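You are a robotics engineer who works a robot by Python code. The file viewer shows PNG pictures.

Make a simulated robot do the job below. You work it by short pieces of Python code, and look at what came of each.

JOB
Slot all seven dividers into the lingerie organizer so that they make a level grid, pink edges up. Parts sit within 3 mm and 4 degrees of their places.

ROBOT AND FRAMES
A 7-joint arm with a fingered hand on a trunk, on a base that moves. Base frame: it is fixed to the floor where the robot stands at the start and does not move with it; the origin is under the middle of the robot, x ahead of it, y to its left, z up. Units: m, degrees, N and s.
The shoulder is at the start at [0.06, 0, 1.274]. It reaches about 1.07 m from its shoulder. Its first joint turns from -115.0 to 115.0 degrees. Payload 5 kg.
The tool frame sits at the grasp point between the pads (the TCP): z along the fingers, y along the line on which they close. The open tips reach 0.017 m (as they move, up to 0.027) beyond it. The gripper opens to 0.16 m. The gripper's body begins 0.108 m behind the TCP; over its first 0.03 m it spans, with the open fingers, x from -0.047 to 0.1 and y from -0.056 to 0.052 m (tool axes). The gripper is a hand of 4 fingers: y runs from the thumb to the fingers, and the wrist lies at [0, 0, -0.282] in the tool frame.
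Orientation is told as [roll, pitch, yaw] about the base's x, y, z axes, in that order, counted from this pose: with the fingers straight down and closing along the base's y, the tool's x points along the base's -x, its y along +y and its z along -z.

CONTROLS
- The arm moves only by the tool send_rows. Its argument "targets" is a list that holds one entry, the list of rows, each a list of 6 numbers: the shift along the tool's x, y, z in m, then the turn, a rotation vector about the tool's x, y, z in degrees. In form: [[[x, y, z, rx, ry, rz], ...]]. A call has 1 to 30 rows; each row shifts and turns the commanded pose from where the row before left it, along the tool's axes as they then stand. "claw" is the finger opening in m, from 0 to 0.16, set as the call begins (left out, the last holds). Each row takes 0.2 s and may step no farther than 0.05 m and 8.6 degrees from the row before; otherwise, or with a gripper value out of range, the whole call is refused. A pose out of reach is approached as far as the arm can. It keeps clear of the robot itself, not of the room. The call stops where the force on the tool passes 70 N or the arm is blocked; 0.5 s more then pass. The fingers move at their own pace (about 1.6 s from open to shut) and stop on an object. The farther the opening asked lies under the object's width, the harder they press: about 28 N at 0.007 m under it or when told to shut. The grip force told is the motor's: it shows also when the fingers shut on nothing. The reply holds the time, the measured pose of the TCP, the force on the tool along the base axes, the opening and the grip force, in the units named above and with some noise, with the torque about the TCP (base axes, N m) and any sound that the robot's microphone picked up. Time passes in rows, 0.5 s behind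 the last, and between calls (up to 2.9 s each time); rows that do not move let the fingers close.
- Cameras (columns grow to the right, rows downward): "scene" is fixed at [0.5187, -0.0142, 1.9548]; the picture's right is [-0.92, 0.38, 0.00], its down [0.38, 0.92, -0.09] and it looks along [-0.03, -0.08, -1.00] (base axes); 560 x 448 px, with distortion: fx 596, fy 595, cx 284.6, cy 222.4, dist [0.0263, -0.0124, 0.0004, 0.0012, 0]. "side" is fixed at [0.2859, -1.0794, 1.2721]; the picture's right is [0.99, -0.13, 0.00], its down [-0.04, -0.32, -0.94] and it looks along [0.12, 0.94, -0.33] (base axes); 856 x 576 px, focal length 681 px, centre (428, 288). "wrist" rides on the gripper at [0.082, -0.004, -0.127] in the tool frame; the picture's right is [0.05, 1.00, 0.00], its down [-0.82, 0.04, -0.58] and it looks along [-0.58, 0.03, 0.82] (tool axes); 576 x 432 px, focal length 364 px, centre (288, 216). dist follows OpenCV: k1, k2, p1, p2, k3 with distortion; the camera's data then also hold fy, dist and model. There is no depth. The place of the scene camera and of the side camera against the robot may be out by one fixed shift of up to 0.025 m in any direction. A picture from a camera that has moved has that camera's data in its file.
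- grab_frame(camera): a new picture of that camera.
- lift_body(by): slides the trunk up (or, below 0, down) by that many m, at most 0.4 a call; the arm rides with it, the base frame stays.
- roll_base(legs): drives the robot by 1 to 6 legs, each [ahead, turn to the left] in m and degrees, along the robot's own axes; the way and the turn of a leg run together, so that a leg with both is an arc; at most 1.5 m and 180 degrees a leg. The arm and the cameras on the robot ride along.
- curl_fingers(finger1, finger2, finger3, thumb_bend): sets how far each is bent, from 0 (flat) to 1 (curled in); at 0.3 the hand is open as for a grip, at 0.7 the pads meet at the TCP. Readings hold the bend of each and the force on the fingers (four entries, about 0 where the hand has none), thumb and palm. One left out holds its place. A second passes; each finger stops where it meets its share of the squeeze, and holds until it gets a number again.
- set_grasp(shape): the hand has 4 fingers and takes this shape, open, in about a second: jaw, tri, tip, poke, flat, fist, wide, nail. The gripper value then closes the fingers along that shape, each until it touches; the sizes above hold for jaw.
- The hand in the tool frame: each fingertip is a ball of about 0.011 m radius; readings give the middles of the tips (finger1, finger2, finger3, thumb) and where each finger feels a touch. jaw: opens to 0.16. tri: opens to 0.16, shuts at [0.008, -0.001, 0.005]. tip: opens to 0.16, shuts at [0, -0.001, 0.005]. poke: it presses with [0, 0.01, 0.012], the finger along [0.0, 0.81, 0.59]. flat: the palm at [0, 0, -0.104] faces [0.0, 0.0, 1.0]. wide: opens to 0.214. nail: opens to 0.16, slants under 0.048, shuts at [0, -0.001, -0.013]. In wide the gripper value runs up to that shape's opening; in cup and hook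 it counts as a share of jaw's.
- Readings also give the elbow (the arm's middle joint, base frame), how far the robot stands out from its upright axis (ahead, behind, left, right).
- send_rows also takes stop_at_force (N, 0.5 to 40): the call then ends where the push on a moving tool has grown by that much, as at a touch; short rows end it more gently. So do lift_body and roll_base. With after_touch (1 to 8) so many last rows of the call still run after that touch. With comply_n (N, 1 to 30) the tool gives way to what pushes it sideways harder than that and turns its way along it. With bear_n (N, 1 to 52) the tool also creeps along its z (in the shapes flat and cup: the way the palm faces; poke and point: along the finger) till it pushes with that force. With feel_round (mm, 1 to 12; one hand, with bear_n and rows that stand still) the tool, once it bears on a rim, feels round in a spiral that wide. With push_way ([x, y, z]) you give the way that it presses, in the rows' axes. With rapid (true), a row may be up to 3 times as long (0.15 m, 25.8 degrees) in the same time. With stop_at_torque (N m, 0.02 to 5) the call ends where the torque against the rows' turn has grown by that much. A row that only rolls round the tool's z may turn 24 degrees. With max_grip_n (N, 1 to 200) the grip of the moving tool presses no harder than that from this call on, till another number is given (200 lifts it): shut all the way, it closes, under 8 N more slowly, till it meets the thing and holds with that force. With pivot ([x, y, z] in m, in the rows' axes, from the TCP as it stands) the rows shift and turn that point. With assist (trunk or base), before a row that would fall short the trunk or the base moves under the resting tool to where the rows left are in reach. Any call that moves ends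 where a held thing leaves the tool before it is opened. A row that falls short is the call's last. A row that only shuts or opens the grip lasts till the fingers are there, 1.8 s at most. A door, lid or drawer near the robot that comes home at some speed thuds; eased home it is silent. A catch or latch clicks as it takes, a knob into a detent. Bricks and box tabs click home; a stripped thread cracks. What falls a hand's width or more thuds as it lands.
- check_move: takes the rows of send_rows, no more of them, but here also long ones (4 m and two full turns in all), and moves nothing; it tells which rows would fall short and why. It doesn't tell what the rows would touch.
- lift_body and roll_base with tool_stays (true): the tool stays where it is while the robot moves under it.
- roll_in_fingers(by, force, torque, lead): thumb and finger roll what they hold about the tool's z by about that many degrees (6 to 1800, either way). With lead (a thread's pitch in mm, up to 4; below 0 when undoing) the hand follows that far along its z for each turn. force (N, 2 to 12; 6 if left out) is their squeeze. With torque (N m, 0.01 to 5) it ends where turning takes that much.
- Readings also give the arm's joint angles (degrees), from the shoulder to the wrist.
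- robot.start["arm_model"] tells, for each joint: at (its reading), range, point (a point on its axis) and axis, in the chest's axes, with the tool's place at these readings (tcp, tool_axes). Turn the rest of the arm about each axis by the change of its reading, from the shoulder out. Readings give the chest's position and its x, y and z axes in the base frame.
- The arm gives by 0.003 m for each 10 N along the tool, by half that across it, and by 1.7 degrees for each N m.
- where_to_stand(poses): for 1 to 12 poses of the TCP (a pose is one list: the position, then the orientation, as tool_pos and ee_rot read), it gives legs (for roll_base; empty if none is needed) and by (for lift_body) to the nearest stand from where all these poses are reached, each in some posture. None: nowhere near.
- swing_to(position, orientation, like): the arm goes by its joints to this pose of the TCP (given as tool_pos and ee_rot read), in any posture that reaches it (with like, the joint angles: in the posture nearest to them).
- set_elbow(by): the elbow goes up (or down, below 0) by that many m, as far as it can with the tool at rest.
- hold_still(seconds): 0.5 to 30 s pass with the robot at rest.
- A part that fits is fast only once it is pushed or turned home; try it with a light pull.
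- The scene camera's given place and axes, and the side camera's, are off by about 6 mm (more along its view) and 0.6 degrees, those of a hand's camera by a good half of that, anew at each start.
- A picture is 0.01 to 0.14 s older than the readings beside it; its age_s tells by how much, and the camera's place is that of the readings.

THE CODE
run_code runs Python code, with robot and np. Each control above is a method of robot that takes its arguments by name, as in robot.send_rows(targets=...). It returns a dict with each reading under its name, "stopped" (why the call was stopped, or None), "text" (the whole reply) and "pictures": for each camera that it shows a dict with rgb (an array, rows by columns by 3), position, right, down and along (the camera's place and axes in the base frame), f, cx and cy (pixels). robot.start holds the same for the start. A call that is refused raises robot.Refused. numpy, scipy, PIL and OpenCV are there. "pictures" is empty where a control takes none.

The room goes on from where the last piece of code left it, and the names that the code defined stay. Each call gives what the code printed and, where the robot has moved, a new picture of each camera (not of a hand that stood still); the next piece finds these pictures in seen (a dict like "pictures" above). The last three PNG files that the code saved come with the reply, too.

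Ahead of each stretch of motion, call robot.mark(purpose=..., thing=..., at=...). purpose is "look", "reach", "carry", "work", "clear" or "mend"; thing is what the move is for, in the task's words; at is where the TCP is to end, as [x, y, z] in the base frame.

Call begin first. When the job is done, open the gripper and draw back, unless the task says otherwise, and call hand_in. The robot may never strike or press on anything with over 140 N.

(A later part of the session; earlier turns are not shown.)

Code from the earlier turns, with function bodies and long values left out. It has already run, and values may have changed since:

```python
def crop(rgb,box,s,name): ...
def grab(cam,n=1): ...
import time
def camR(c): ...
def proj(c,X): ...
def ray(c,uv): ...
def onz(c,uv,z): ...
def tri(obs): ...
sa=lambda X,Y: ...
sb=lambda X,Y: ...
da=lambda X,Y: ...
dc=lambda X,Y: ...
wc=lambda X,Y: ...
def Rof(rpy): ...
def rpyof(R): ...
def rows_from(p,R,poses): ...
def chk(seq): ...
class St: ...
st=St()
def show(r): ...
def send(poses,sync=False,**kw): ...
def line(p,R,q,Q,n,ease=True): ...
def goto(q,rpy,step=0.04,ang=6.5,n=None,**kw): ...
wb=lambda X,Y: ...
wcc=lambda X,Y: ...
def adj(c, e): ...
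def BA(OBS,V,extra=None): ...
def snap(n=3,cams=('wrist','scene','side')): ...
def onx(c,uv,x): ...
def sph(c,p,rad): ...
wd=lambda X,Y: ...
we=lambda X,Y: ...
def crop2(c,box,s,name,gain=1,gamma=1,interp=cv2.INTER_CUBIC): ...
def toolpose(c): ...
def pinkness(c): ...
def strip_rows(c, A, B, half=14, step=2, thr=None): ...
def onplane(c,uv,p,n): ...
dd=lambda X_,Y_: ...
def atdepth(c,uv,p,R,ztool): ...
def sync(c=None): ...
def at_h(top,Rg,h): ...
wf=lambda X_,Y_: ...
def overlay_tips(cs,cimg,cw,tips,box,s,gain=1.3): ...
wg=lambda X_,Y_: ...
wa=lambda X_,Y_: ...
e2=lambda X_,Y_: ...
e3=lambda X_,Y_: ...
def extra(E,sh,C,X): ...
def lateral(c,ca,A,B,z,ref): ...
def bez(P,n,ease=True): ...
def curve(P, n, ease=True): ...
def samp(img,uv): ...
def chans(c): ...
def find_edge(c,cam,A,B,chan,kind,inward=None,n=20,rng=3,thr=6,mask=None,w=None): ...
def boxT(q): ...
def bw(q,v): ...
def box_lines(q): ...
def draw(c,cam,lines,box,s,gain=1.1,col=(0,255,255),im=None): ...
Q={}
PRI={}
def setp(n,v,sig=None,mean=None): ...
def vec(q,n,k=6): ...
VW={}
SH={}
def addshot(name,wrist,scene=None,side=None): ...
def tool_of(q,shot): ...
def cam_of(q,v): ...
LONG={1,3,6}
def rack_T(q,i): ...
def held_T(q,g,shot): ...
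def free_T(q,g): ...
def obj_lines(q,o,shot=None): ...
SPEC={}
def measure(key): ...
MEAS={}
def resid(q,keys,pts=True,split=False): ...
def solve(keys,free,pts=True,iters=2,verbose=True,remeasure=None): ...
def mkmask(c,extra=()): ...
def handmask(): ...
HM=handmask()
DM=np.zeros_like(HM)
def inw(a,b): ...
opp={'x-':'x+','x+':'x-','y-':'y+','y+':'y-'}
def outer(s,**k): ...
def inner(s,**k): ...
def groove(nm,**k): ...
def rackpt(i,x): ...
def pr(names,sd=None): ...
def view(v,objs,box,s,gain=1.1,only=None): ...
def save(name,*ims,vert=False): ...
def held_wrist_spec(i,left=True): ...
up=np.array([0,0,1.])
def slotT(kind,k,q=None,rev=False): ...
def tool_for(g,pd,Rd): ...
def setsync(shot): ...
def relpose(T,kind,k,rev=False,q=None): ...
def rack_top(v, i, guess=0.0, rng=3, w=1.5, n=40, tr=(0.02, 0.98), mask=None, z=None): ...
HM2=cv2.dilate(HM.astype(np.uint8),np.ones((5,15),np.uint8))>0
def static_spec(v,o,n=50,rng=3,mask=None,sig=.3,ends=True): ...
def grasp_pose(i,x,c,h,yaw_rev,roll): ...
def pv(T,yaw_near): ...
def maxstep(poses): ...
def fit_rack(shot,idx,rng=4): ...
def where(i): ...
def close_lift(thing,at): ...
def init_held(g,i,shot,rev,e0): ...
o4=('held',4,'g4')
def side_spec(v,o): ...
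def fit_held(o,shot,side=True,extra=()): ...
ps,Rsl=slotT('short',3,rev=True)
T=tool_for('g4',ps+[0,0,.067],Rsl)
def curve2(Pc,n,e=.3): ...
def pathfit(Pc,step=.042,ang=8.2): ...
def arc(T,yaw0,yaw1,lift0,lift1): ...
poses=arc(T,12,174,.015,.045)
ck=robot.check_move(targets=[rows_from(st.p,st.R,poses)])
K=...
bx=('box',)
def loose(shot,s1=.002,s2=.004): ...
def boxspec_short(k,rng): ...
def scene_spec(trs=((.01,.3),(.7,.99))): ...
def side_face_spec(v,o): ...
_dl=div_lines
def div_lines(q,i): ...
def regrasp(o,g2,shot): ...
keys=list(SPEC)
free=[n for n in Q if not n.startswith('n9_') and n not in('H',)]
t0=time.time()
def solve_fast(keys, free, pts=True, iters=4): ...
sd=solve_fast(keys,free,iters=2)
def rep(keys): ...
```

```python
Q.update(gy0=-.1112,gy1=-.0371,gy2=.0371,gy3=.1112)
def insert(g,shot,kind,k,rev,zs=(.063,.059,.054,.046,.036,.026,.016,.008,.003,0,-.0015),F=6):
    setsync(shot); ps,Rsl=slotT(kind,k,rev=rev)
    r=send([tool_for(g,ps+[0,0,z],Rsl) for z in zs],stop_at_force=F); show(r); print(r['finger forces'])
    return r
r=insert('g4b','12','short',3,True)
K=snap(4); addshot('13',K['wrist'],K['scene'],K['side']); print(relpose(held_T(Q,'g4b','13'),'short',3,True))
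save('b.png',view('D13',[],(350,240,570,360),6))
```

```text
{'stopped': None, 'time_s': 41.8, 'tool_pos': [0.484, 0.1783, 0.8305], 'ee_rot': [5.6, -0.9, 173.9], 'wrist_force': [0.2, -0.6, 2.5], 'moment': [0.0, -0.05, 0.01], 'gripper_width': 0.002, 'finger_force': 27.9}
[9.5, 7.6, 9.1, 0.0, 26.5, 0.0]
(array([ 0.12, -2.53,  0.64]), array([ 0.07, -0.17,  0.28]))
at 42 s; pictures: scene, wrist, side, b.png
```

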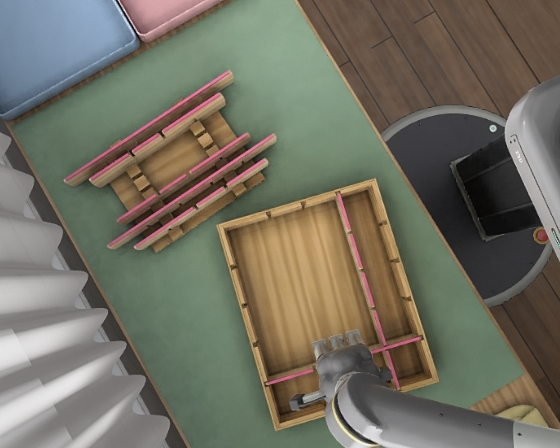

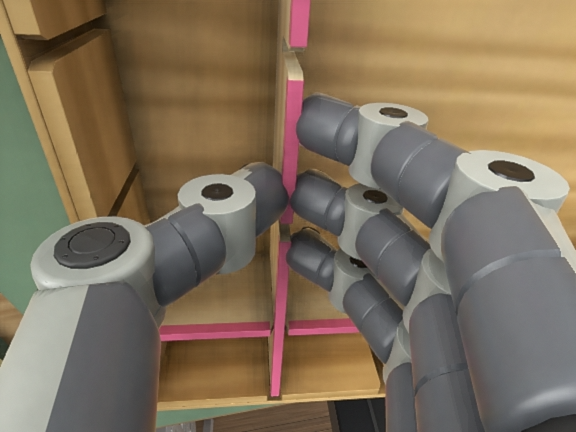

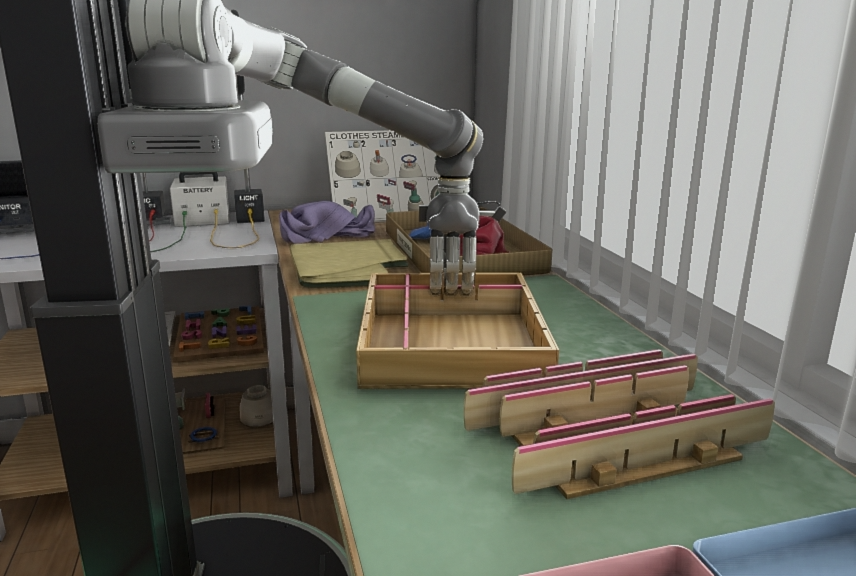

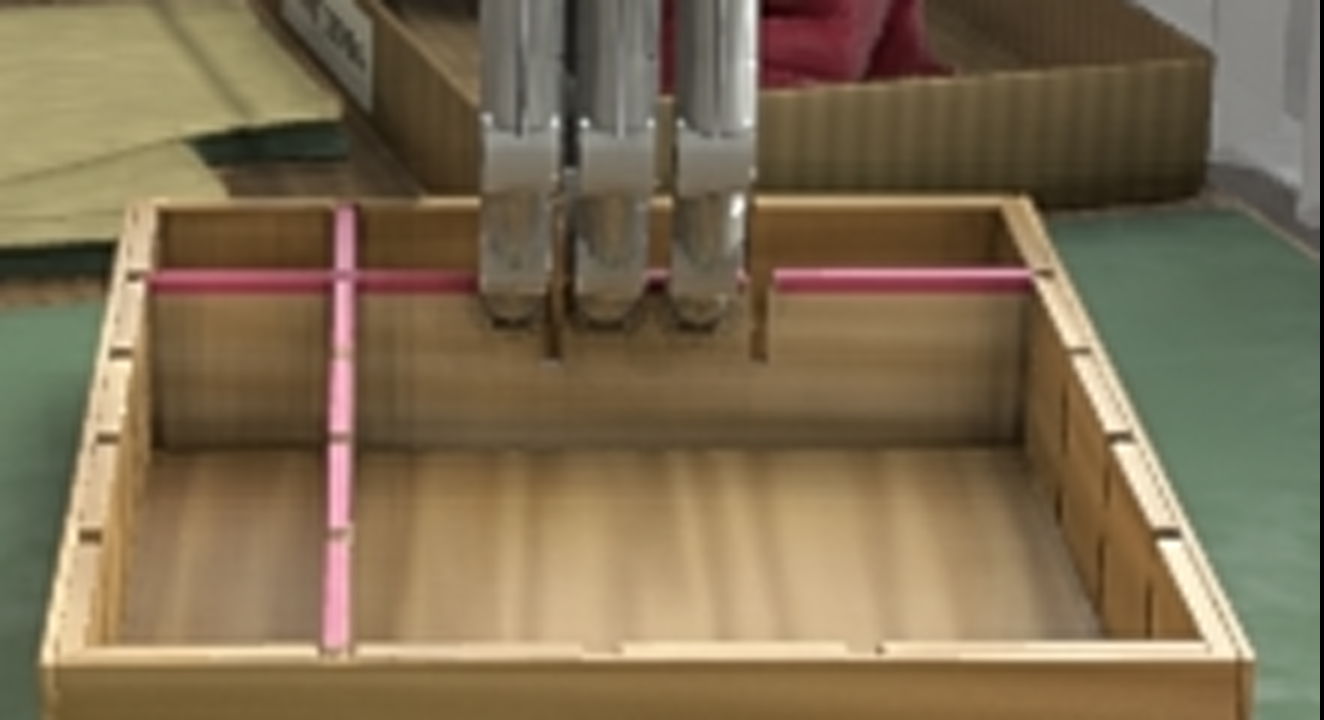

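```python
def box_check(shot):
    v='S'+shot; key=(v,('box','d')); 
    for k_ in('bx','by','byaw'): setp(k_+'d',0,.01)
    SPEC[key]=[outer(s,sig=.2,rng=2) for s in opp]; MEAS[key]=measure(key)
    solve_fast([key],['bxd','byd','byawd'],pts=False,iters=4); n=len(MEAS[key]); SPEC.pop(key)
    print('box shift mm',round(Q['bxd']*1e3,2),round(Q['byd']*1e3,2),'deg',round(np.degrees(Q['byawd']),3),n)
box_check('13')
for i,g in [(1,0),(2,-.004),(5,.003),(6,0),(7,0)]: print(i,rack_top('S13',i,g))
def release(thing,claw=.008):
    sync()
    robot.mark(purpose='clear',thing=thing,at=[float(x) for x in st.p+[0,0,.03]])
    p=st.p.copy();R=st.R.copy()
    r=send([(p,R),(p,R),(p+[0,0,.002],R),(p+[0,0,.012],R),(p+[0,0,.03],R)],claw=claw); show(r)
def reach(T,Tend,thing,yaw0,yaw1):
    robot.mark(purpose='reach',thing=thing,at=[float(x) for x in Tend[0]])
    cur=pv((st.p,st.R),yaw0); tg=pv(T,yaw1)
    a=cur*2/3+tg/3; b=cur/3+tg*2/3
    a[:2]=cur[:2]*.75+tg[:2]*.25; b[:2]=cur[:2]*.1+tg[:2]*.9
    a[2]=cur[2]+.04; b[2]=tg[2]+.06
    poses=pathfit([cur,a,b,tg],step=.046); print(len(poses),maxstep(poses))
    ck=robot.check_move(targets=[rows_from(st.p,st.R,poses)]); assert 'every row' in ck['text'],ck['text']
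    r=send(poses); show(r); print(r['joint angles'])
release('short divider')
reach(grasp_pose(5,.005,.002,-.019,1,3),grasp_pose(5,.005,-.003,.005,1,3),'short divider',174,192)
K=snap(4); addshot('14',K['wrist'],K['scene'],K['side'])
save('a.png',view('W14',[('rack',5),('rack',6),('rack',7),('rack',1)],(0,0,576,432),2,only='tse'))
```

```text
box shift mm 0.27 -0.1 deg 0.037 105
1 (np.float64(0.1), np.float64(-0.03), 40)
2 (np.float64(-4.18), np.float64(-0.03), 38)
5 (np.float64(-0.41), np.float64(-0.02), 37)
6 (np.float64(-0.3), np.float64(-0.01), 40)
7 (np.float64(-0.36), np.float64(-0.02), 39)
{'stopped': None, 'time_s': 43.6, 'tool_pos': [0.4847, 0.1814, 0.861], 'ee_rot': [5.6, -0.9, 173.9], 'wrist_force': [0.2, -0.1, 0.3], 'moment': [-0.01, 0.02, 0.01], 'gripper_width': 0.0074, 'finger_force': 0.1}
15 (np.float64(0.0444), np.float64(1.41))
{'stopped': None, 'time_s': 47.1, 'tool_pos': [0.6297, -0.2505, 0.855], 'ee_rot': [3.1, -0.2, -168.7], 'wrist_force': [-0.7, -0.3, 0.5], 'moment': [0.02, -0.01, -0.01], 'gripper_width': 0.0089, 'finger_force': 0.1}
[-18.1, 89.3, -69.7, 84.3, 63.6, 79.0, -9.0]
at 47 s; pictures: scene, wrist, side, a.png
```

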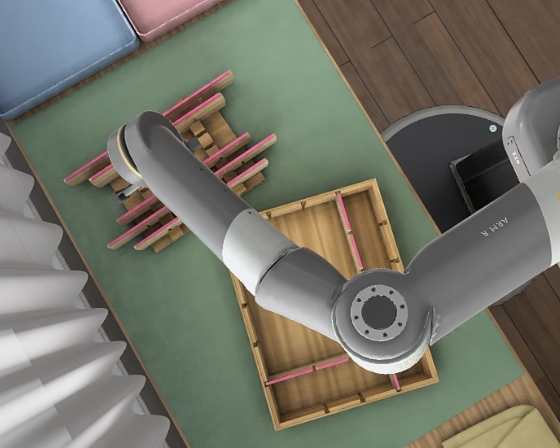

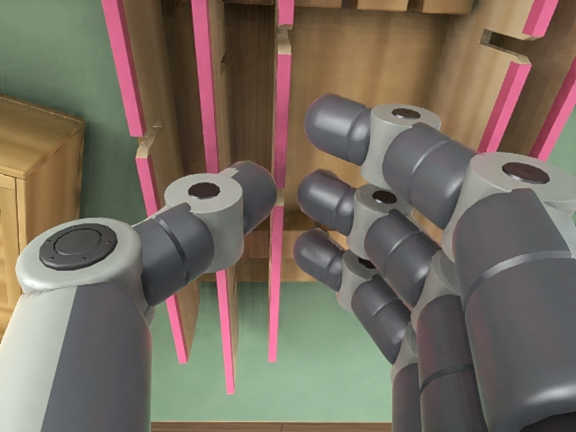

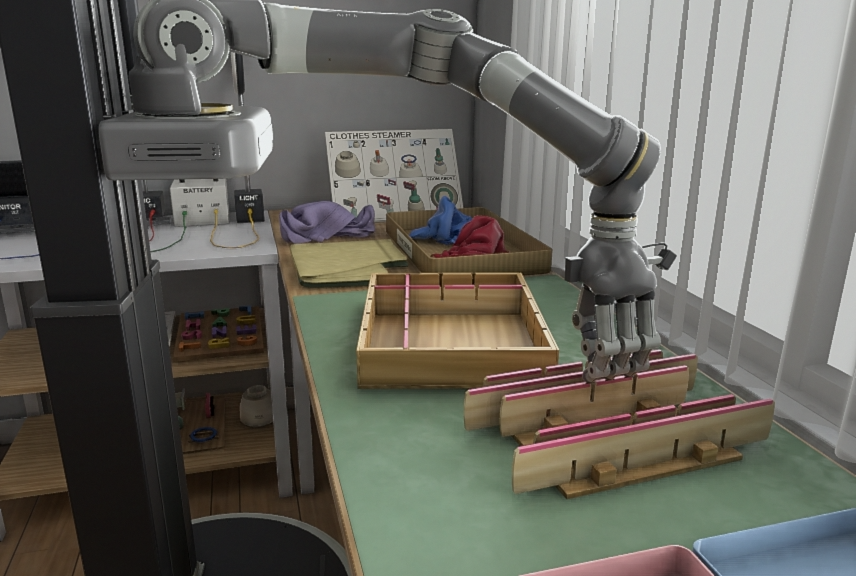

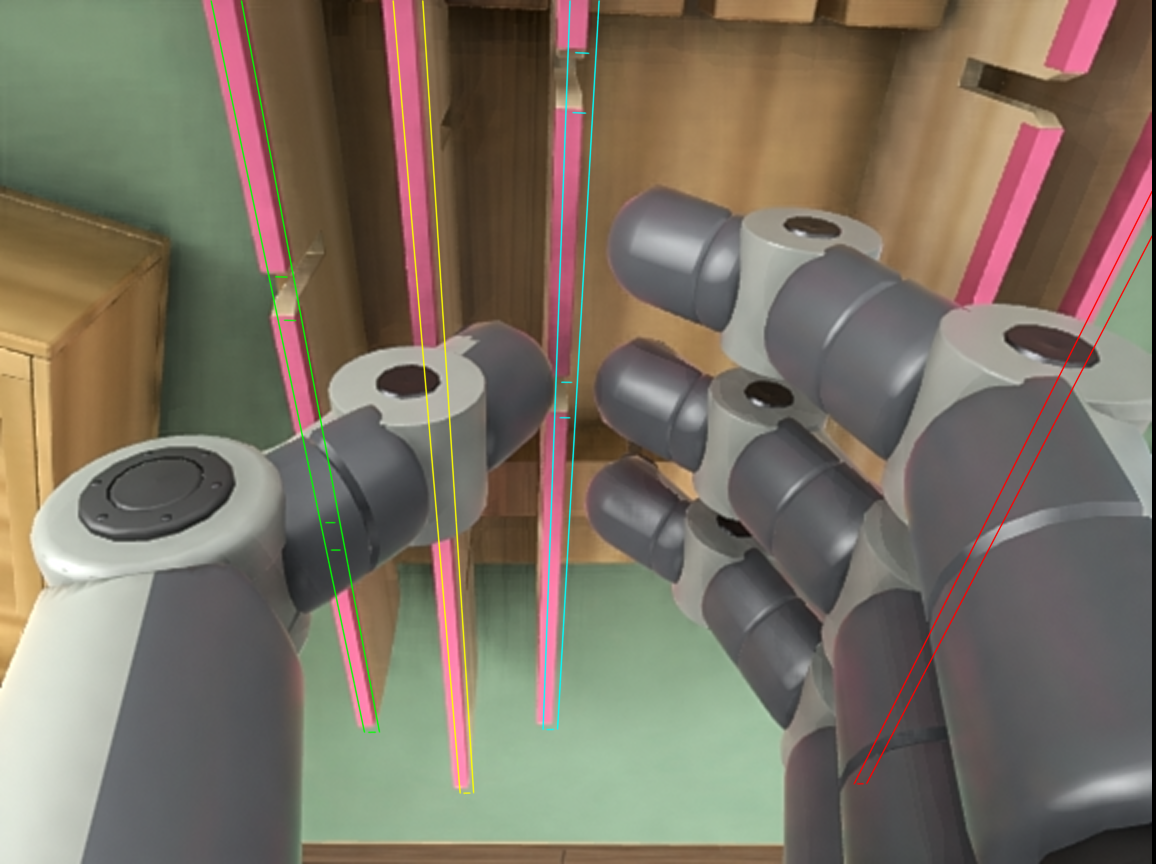

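```python
def fit_rack(shot,idx,rng=6):
    v='W'+shot; keys=[]; loose(shot,.0012,.003); free=[f'n{shot}_{j}' for j in range(6)]
    for rg in (rng,3,2):
        keys=[]
        for i in idx: k=(v,('rack',i)); SPEC[k]=static_spec(v,('rack',i),mask=HM2,rng=rg); keys.append(k); MEAS[k]=measure(k)
        sd=solve_fast(keys,free,pts=False,iters=5)
    rep(keys); pr(free,sd); setsync(shot)
fit_rack('14',[1,5,6,7],7); print(where(5))
def straddle(i,x,ch,rev,roll):
    poses=[grasp_pose(i,x,c*1e-3,h*1e-3,rev,roll) for c,h in ch]
    r=send(poses,claw=0.005,stop_at_force=7); show(r); print(r['finger forces'],r.get('touch'))
    c=grab('wrist',2); sync(c); w=where(i); print(w)
    save('a.png',crop2(c,(140,0,440,400),2.5,None)); return r,w
assert abs(where(5)[0][1])<4
r,w=straddle(5,.005,[(0,-13),(0,-8),(-.5,-5),(-1.3,-2.5),(-2.2,0),(-2.8,2.5),(-3,4.5),(-3,5.8)],1,3)
```

```text
W14 rack1 n8 0.18 | W14 rack5 n50 0.27 | W14 rack6 n47 0.50 | W14 rack7 n29 0.12
n14_0 0.04±0.09; n14_1 -1.94±0.06; n14_2 1.37±0.08; n14_3 -2.22±1.18; n14_4 1.41±0.91; n14_5 1.43±0.40
(array([  1.8,  -1.5, -17.7]), array([   3.39,   -0.24, -168.46]))
{'stopped': None, 'time_s': 49.0, 'tool_pos': [0.6325, -0.2504, 0.8312], 'ee_rot': [2.8, 0.1, -168.1], 'wrist_force': [0.2, 1.0, 0.2], 'moment': [0.01, 0.01, 0.01], 'gripper_width': 0.0049, 'finger_force': 0.1}
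[0.1, 0.0, 0.0, 0.0, 0.2, 0.1] None
(array([ 5.6, -1.8,  6.4]), array([   2.83,   -0.01, -168.03]))
at 49 s; pictures: scene, wrist, side, a.png
```

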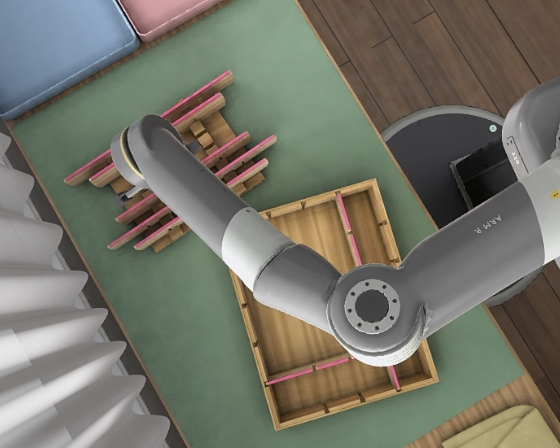

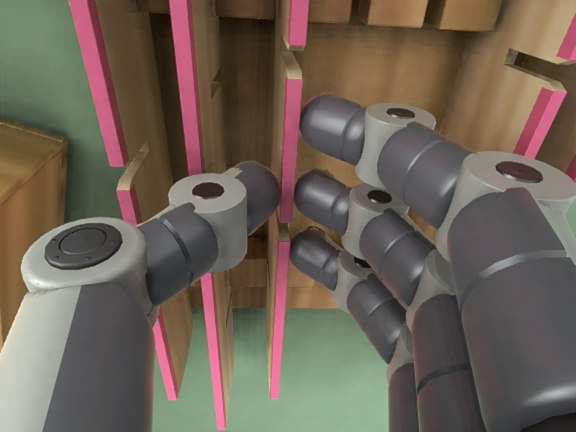

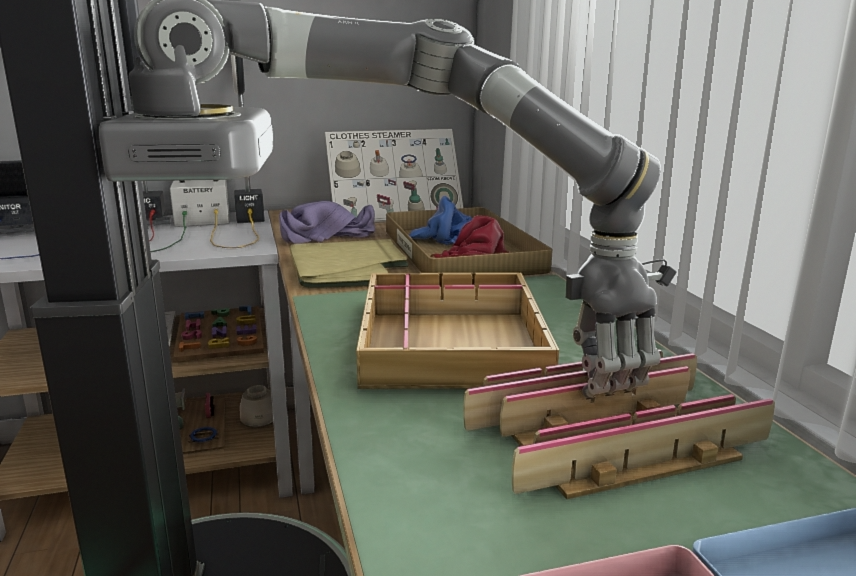

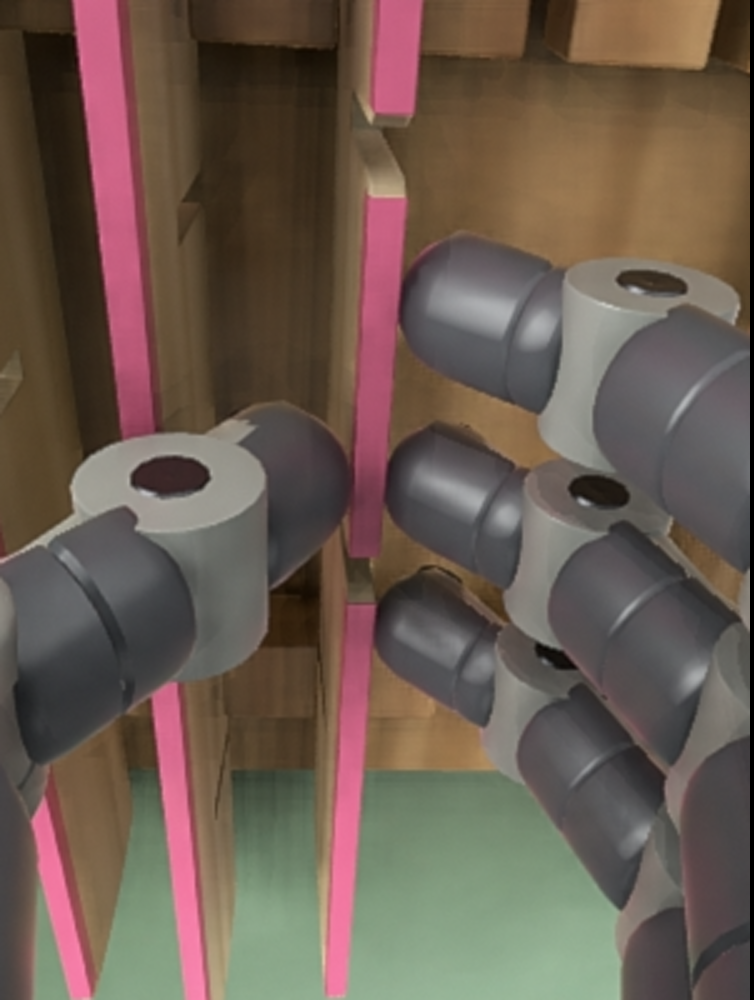

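```python
def fit_held(o,shot,side=True):
    g=o[2]; keys=[('W'+shot,o)]; SPEC[keys[0]]=held_wrist_spec(o[1]); loose(shot,.0008,.0025)
    free=[f'{g}_{j}' for j in range(6)]+[f'n{shot}_{j}' for j in range(6)]
    for it in range(4):
        if it==2 and side: keys.append(('D'+shot,o)); SPEC[keys[1]]=side_spec('D'+shot,o)
        for k in keys: MEAS[k]=measure(k)
        sd=solve_fast(keys,free,pts=False,iters=4)
    rep(keys); pr(free[:6],sd); setsync(shot)
close_lift('short divider',slotT('short',2)[0])
K=snap(4); addshot('15',K['wrist'],K['scene'],K['side'])
init_held('g5',4,'15',0,[.0045,.0004,.001,np.radians(-5.6),0.005,0.002]); o5=('held',4,'g5')
fit_held(o5,'15')
save('a.png',view('W15',[o5],(255,0,320,216),4,only='tbse'),view('W15',[o5],(245,216,310,432),4,only='tbse'),view('D15',[o5],(490,290,740,420),3.3,only='tb'))
```

```text
[7.6, 8.7, 7.6, 0.0, 23.8, 0.0] 0.0012 [[0.0299, 0.0019, 0.0049], [-0.0001, 0.0014, 0.0053], [-0.0305, 0.0024, 0.0046], [0.0001, -0.0031, 0.0053]]
{'stopped': None, 'time_s': 52.0, 'tool_pos': [0.6305, -0.253, 0.9215], 'ee_rot': [2.8, 0.1, -168.1], 'wrist_force': [0.2, 0.7, -0.6], 'moment': [-0.01, 0.0, -0.02], 'gripper_width': 0.0007, 'finger_force': 27.9}
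[8.0, 8.7, 7.8, 0.1, 24.6, 0.0]
W15 held4 n111 0.10 | D15 held4 n44 0.07
g5_0 4.42±0.11; g5_1 -0.32±0.04; g5_2 0.93±0.24; g5_3 -111.41±1.36; g5_4 -6.90±1.77; g5_5 1.48±0.45
at 52 s; pictures: scene, wrist, side, a.png
```

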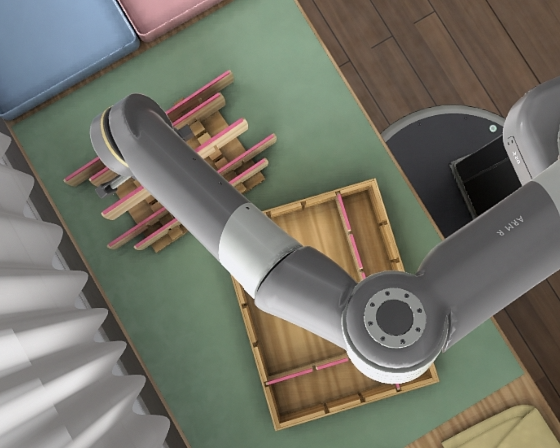

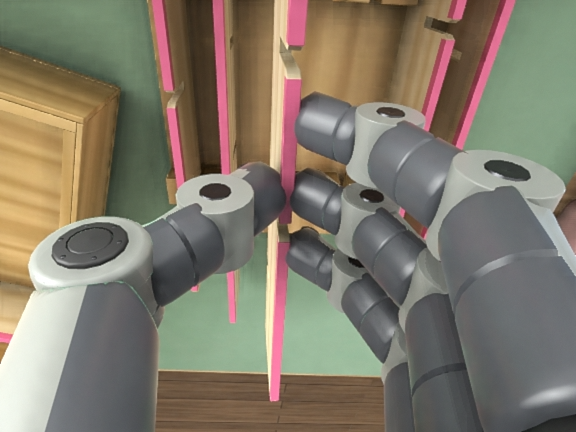

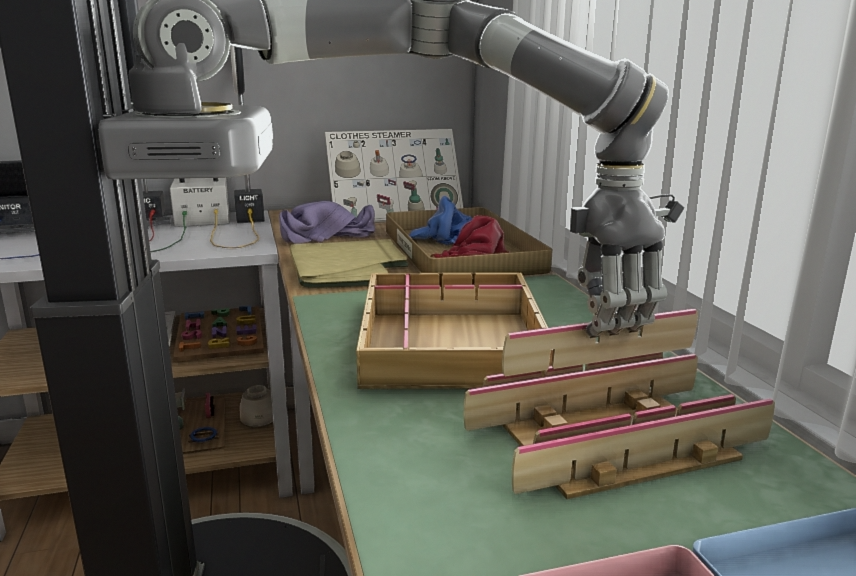

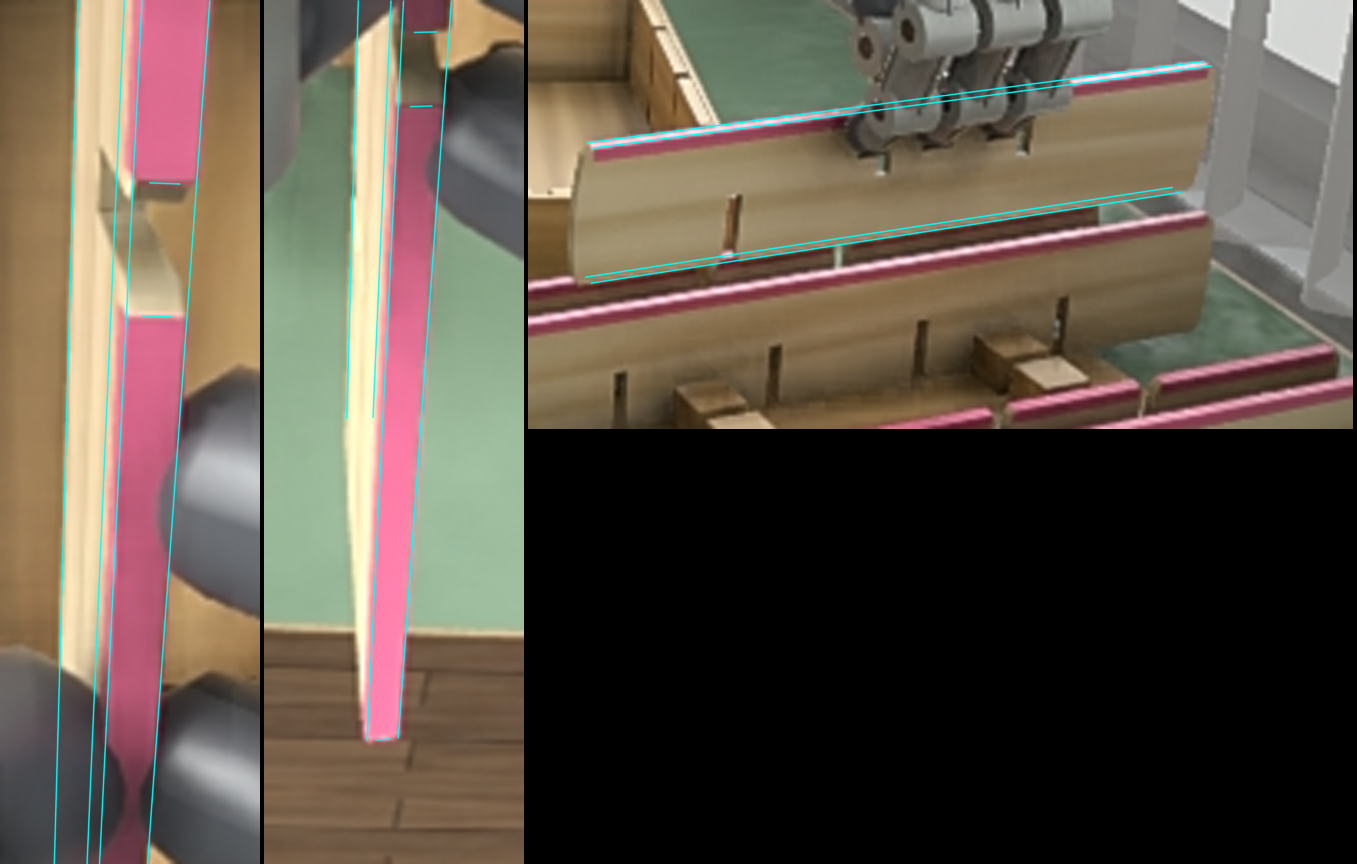

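```python
def carry(g,kind,k,rev,yaw0,yaw1,z=.068):
    ps,Rsl=slotT(kind,k,rev=rev); T=tool_for(g,ps+[0,0,z],Rsl)
    poses=arc(T,yaw0,yaw1,.015,.04); print(len(poses),maxstep(poses))
    ck=robot.check_move(targets=[rows_from(st.p,st.R,poses)]); assert 'every row' in ck['text'],ck['text']
    r=send(poses); show(r); print(r['joint angles'])
def hover_fit(o,shot,boxspec,kind,k,rev,sidespec=side_face_spec):
    Wk=SH[shot]; Wk['mask']=HM|DM; loose(shot,.0012,.003)
    o2=regrasp(o,o[2]+'b',shot); g=o2[2]
    free=[f'n{shot}_{j}' for j in range(6)]+[f'{g}_{j}' for j in range(6)]
    SPEC[('W'+shot,o2)]=held_wrist_spec(o[1]); SPEC[('D'+shot,o2)]=sidespec('D'+shot,o2)
    SPEC[('S'+shot,o2)]=static_spec('S'+shot,o2,n=50,rng=2.5,ends=False)+[('e-','pink',1,dict(inward=inw('e-','e+'),n=1,rng=2.5,thr=8,sig=.6)),('e+','pink',-1,dict(inward=inw('e-','e+'),n=1,rng=2.5,thr=8,sig=.6))]
    keys=[('W'+shot,bx),('W'+shot,o2),('D'+shot,o2),('S'+shot,o2)]
    for rg in (5,3,2):
        SPEC[keys[0]]=boxspec(rg)
        for k_ in keys: MEAS[k_]=measure(k_)
        sd=solve_fast(keys,free,pts=False,iters=5)
    rep(keys); pr(free,sd); print('offset',relpose(held_T(Q,g,shot),kind,k,rev)); return o2
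carry('g5','short',2,True,192,174)
K=snap(4); addshot('16',K['wrist'],K['scene'],K['side'])
def bs(rng): return [('ix-','L',1,dict(inward=inw('ox+','ox-'),n=70,rng=rng,thr=5)),outer('x-',n=70,rng=rng),outer('y+',n=70,rng=rng)]+[groove(f'gx{i}+',rng=rng,w=3) for i in (1,2)]
o5b=hover_fit(o5,'16',bs,'short',2,True)
save('a.png',view('W16',[('box',),o5b],(0,0,576,432),2,only='tbe'))
save('b.png',view('S16',[('box',),o5b],(240,285,435,375),7,only='te'),view('D16',[('box',),o5b],(350,245,545,320),7,only='tbe'),vert=True)
```

```text
14 (np.float64(0.0398), np.float64(1.56))
{'stopped': None, 'time_s': 55.4, 'tool_pos': [0.479, 0.1068, 0.9001], 'ee_rot': [6.0, -0.1, 173.5], 'wrist_force': [-0.4, 0.4, -0.4], 'moment': [0.01, 0.01, -0.01], 'gripper_width': 0.0012, 'finger_force': 27.7}
[-77.1, 86.8, -73.4, 120.6, 66.5, 83.7, 30.0]
W16 box n41 0.10 | W16 held4 n112 0.15 | D16 held4 n50 0.11 | S16 held4 n64 0.18
n16_0 0.59±0.25; n16_1 -1.35±0.16; n16_2 -0.32±0.27; n16_3 -0.78±1.09; n16_4 -3.27±1.48; n16_5 2.50±1.17; g5b_0 4.26±0.10; g5b_1 -0.38±0.04; g5b_2 1.09±0.22; g5b_3 -108.70±1.36; g5b_4 -4.20±1.65; g5b_5 4.80±0.44
offset (array([-1.26, -1.37, 71.22]), array([-0.1 , -0.15,  0.07]))
at 55 s; pictures: scene, wrist, side, a.png, b.png
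```

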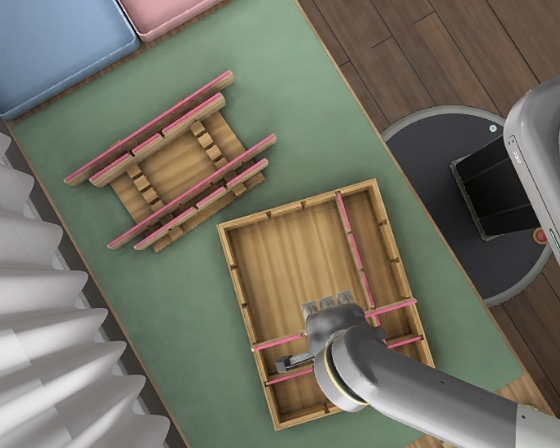

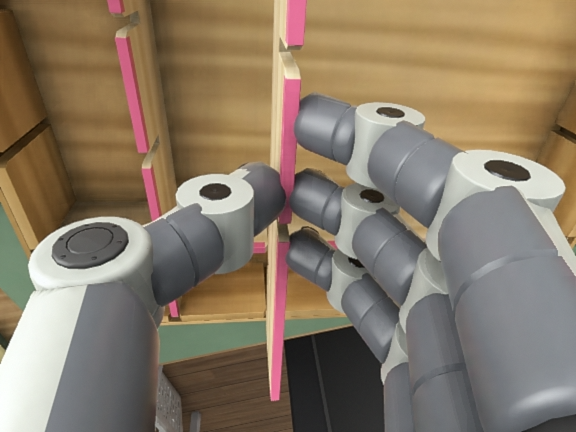

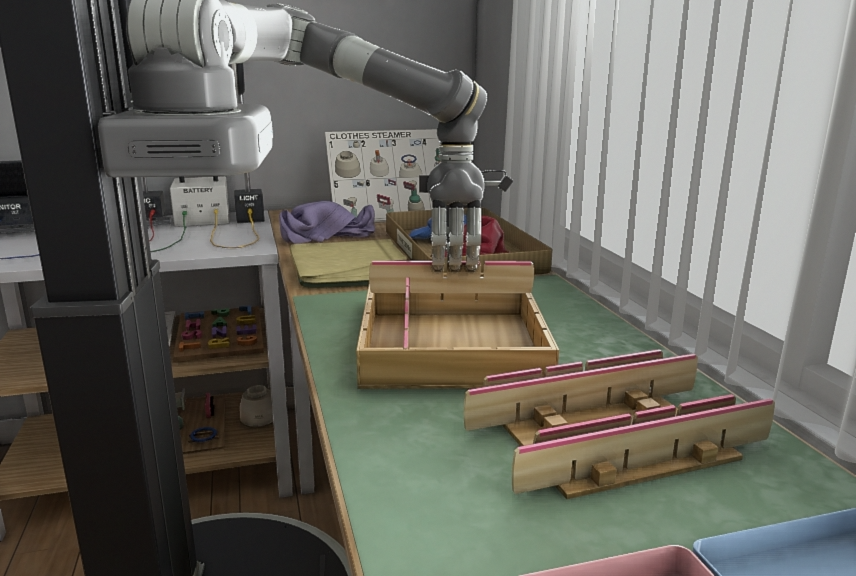

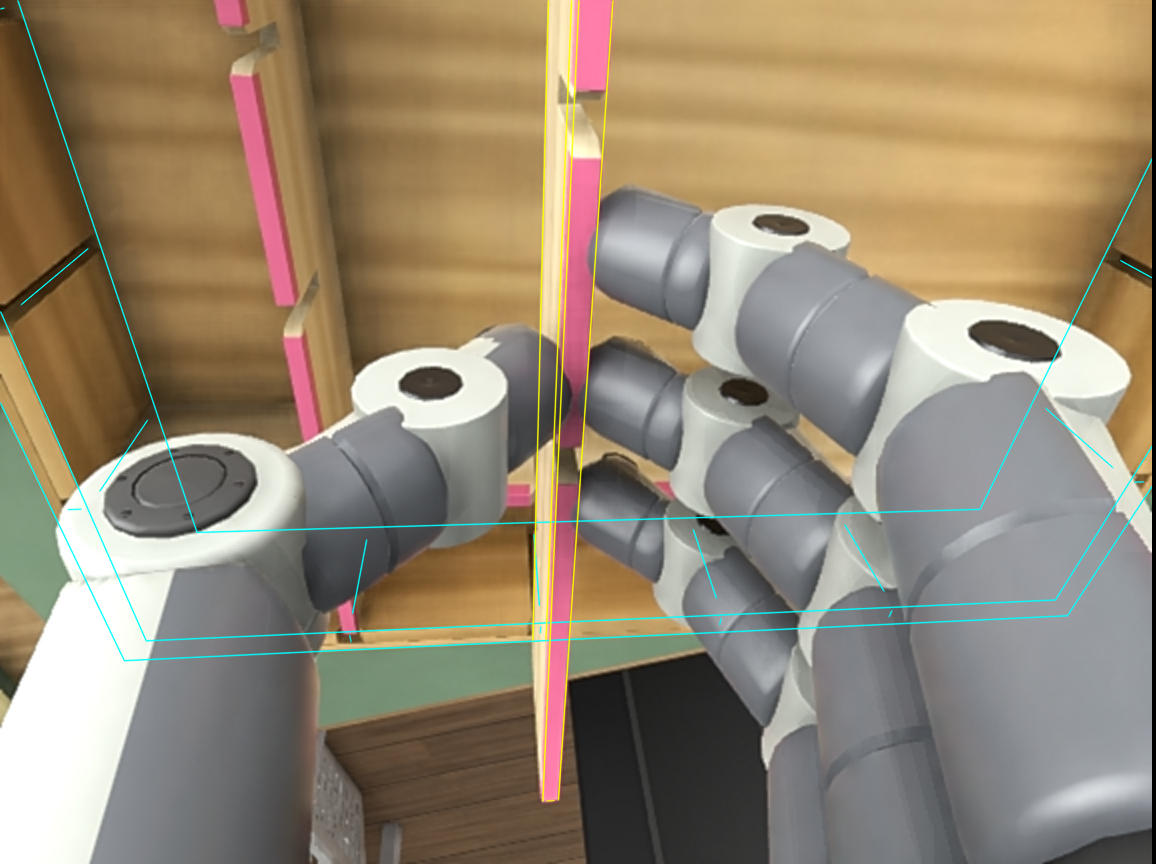

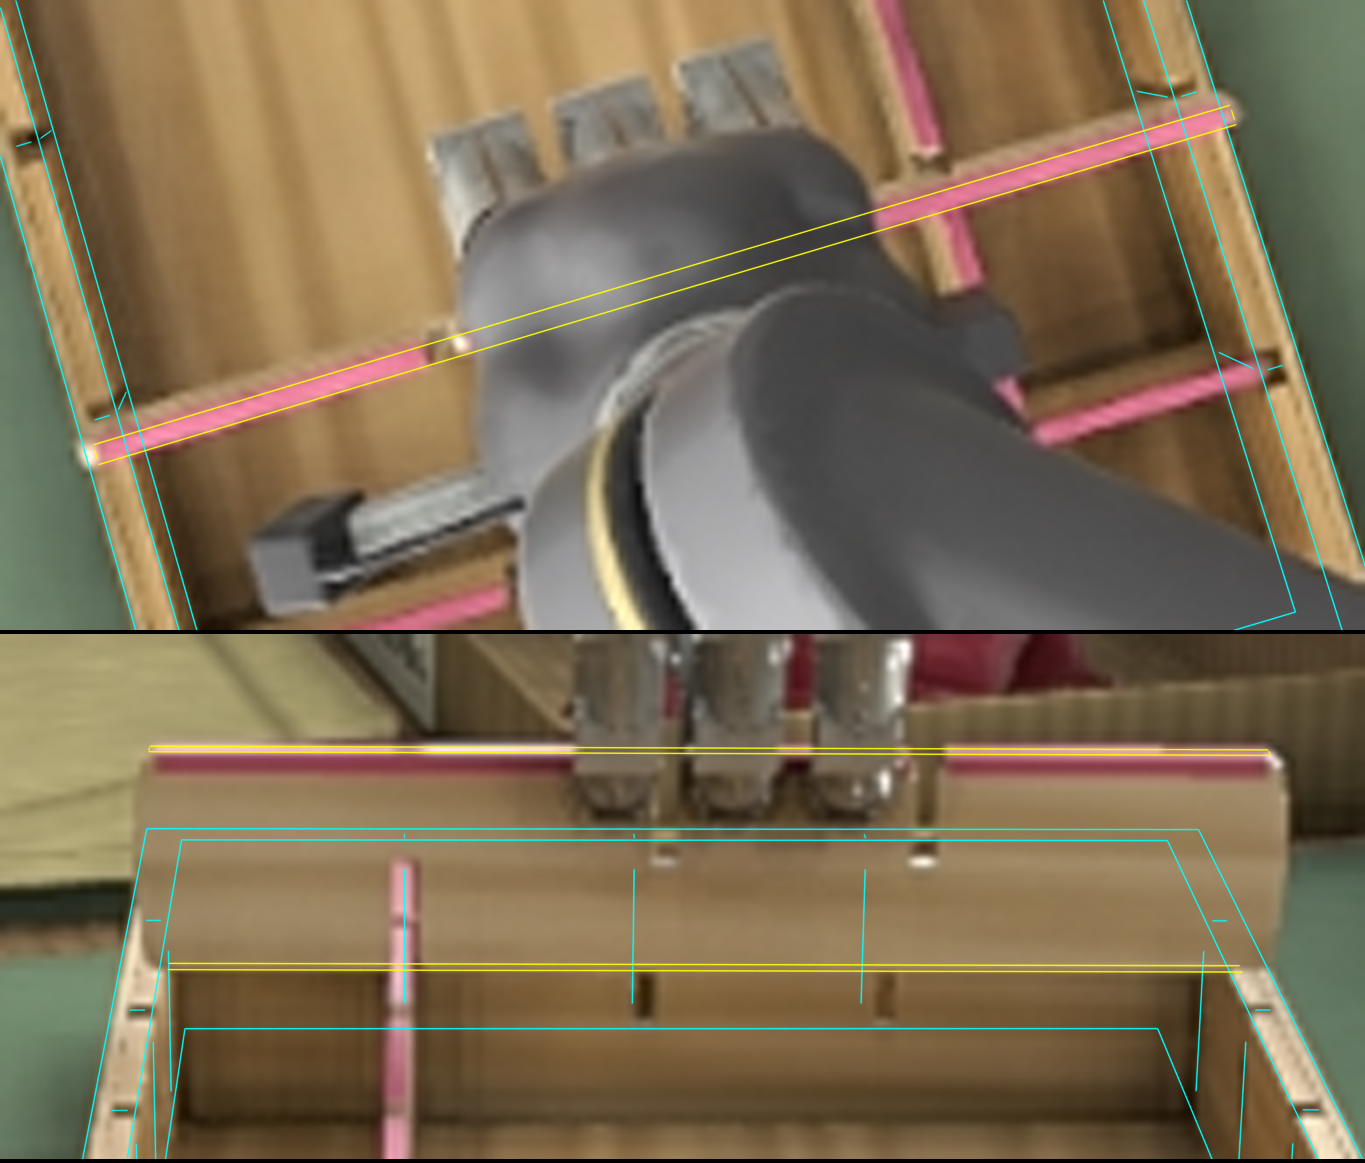

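```python
r=insert('g5b','16','short',2,True,zs=(.067,.063,.059,.054,.046,.036,.026,.016,.008,.003,0,-.002)); print(r['text'][-200:])
K=snap(3); addshot('17',K['wrist'],K['scene'],K['side']); print(relpose(held_T(Q,'g5b','17'),'short',2,True))
save('b.png',view('D17',[],(350,240,570,360),6))
box_check('17')
for i,g in [(1,0),(2,-.004),(6,0),(7,0)]: print(i,rack_top('S17',i,g))
```

```text
{'stopped': None, 'time_s': 58.9, 'tool_pos': [0.4773, 0.1059, 0.8302], 'ee_rot': [6.1, 0.2, 173.4], 'wrist_force': [0.1, -0.7, 3.9], 'moment': [0.01, 0.06, -0.01], 'gripper_width': 0.0011, 'finger_force': 28.0}
[9.1, 9.6, 8.3, 0.0, 26.5, 0.0]
 x, y, heading: [0.0003, 0.0001, -0.2]
stands out: [0.586, 0.302, 0.442, 0.345]
chest position: [-0.0006, -0.0008, 1.2798]
chest axes: [[1.0, 0.0, 0.0002], [0.0, 1.0, -0.0002], [-0.0002, 0.0002, 1.0]]
(array([-0.38, -2.09,  0.93]), array([ 0.07,  0.18, -0.08]))
box shift mm 0.27 -0.06 deg 0.03 105
1 (np.float64(0.11), np.float64(-0.03), 40)
2 (np.float64(-4.19), np.float64(-0.03), 36)
6 (np.float64(-0.25), np.float64(-0.01), 40)
7 (np.float64(-0.36), np.float64(-0.01), 39)
at 59 s; pictures: scene, wrist, side, b.png
```

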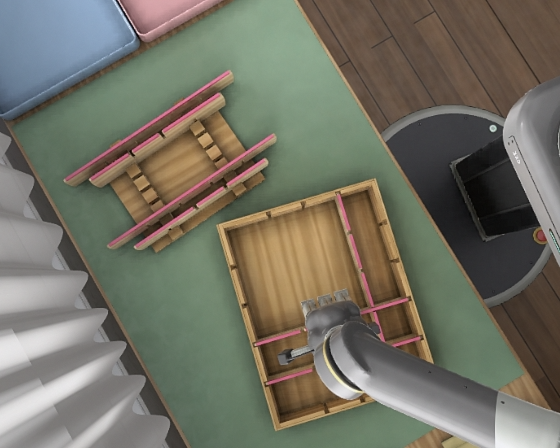

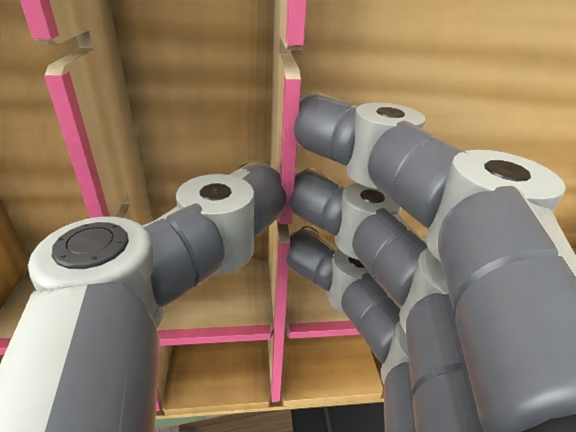

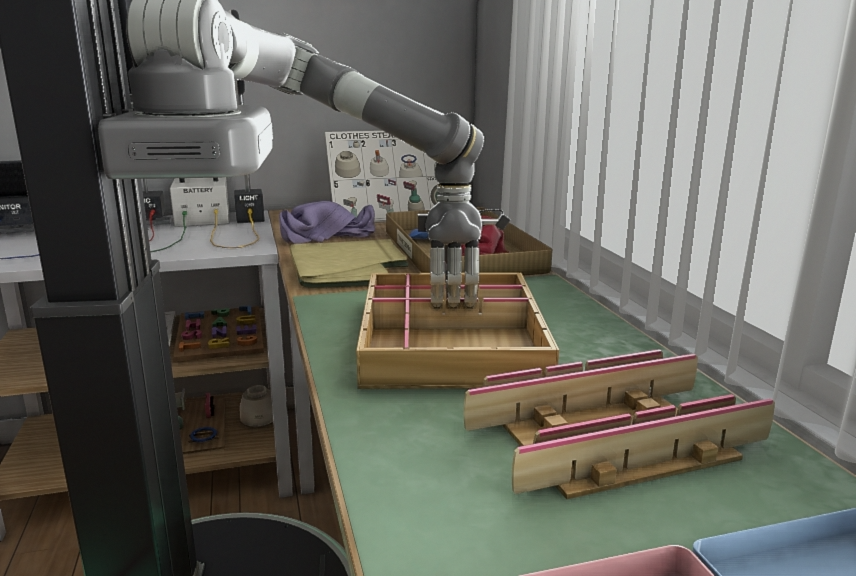

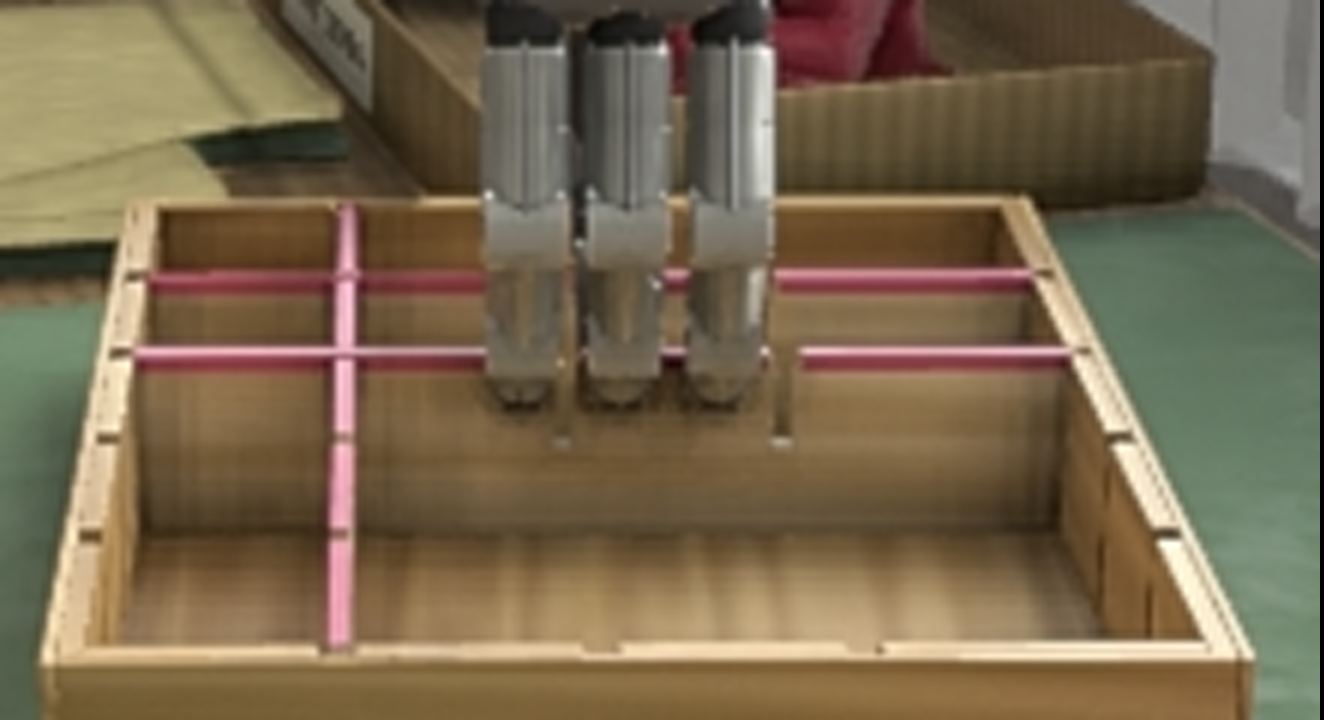

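```python
release('short divider')
reach(grasp_pose(2,.005,-.003,-.020,1,7),grasp_pose(2,.005,.002,.005,1,7),'short divider',174,192)
K=snap(4); addshot('18',K['wrist'],K['scene'],K['side'])
setp('rl2',-.0041); 
fit_rack('18',[1,2,6],7); print(where(2))
save('a.png',view('W18',[('rack',2),('rack',6),('rack',1)],(0,0,576,432),2,only='tse'))
```

```text
{'stopped': None, 'time_s': 61.2, 'tool_pos': [0.4765, 0.1062, 0.8596], 'ee_rot': [6.0, 0.5, 173.5], 'wrist_force': [-0.2, 0.1, -0.3], 'moment': [0.02, 0.0, 0.04], 'gripper_width': 0.0087, 'finger_force': 0.0}
16 (np.float64(0.0435), np.float64(1.32))
{'stopped': None, 'time_s': 64.8, 'tool_pos': [0.6517, -0.3406, 0.8524], 'ee_rot': [6.8, -0.1, -167.9], 'wrist_force': [0.3, 0.3, 0.5], 'moment': [-0.03, 0.01, 0.0], 'gripper_width': 0.0087, 'finger_force': 0.0}
[-8.0, 94.3, -74.7, 71.8, 64.7, 79.9, -8.5]
W18 rack1 n36 0.21 | W18 rack2 n51 0.36 | W18 rack6 n5 0.05
n18_0 -0.96±0.10; n18_1 -1.25±0.11; n18_2 1.41±0.21; n18_3 -2.29±1.71; n18_4 -1.88±1.72; n18_5 -1.92±0.53
(array([  4.7,  -0. , -15.5]), array([   7.05,   -0.08, -167.91]))
at 65 s; pictures: scene, wrist, side, a.png
```

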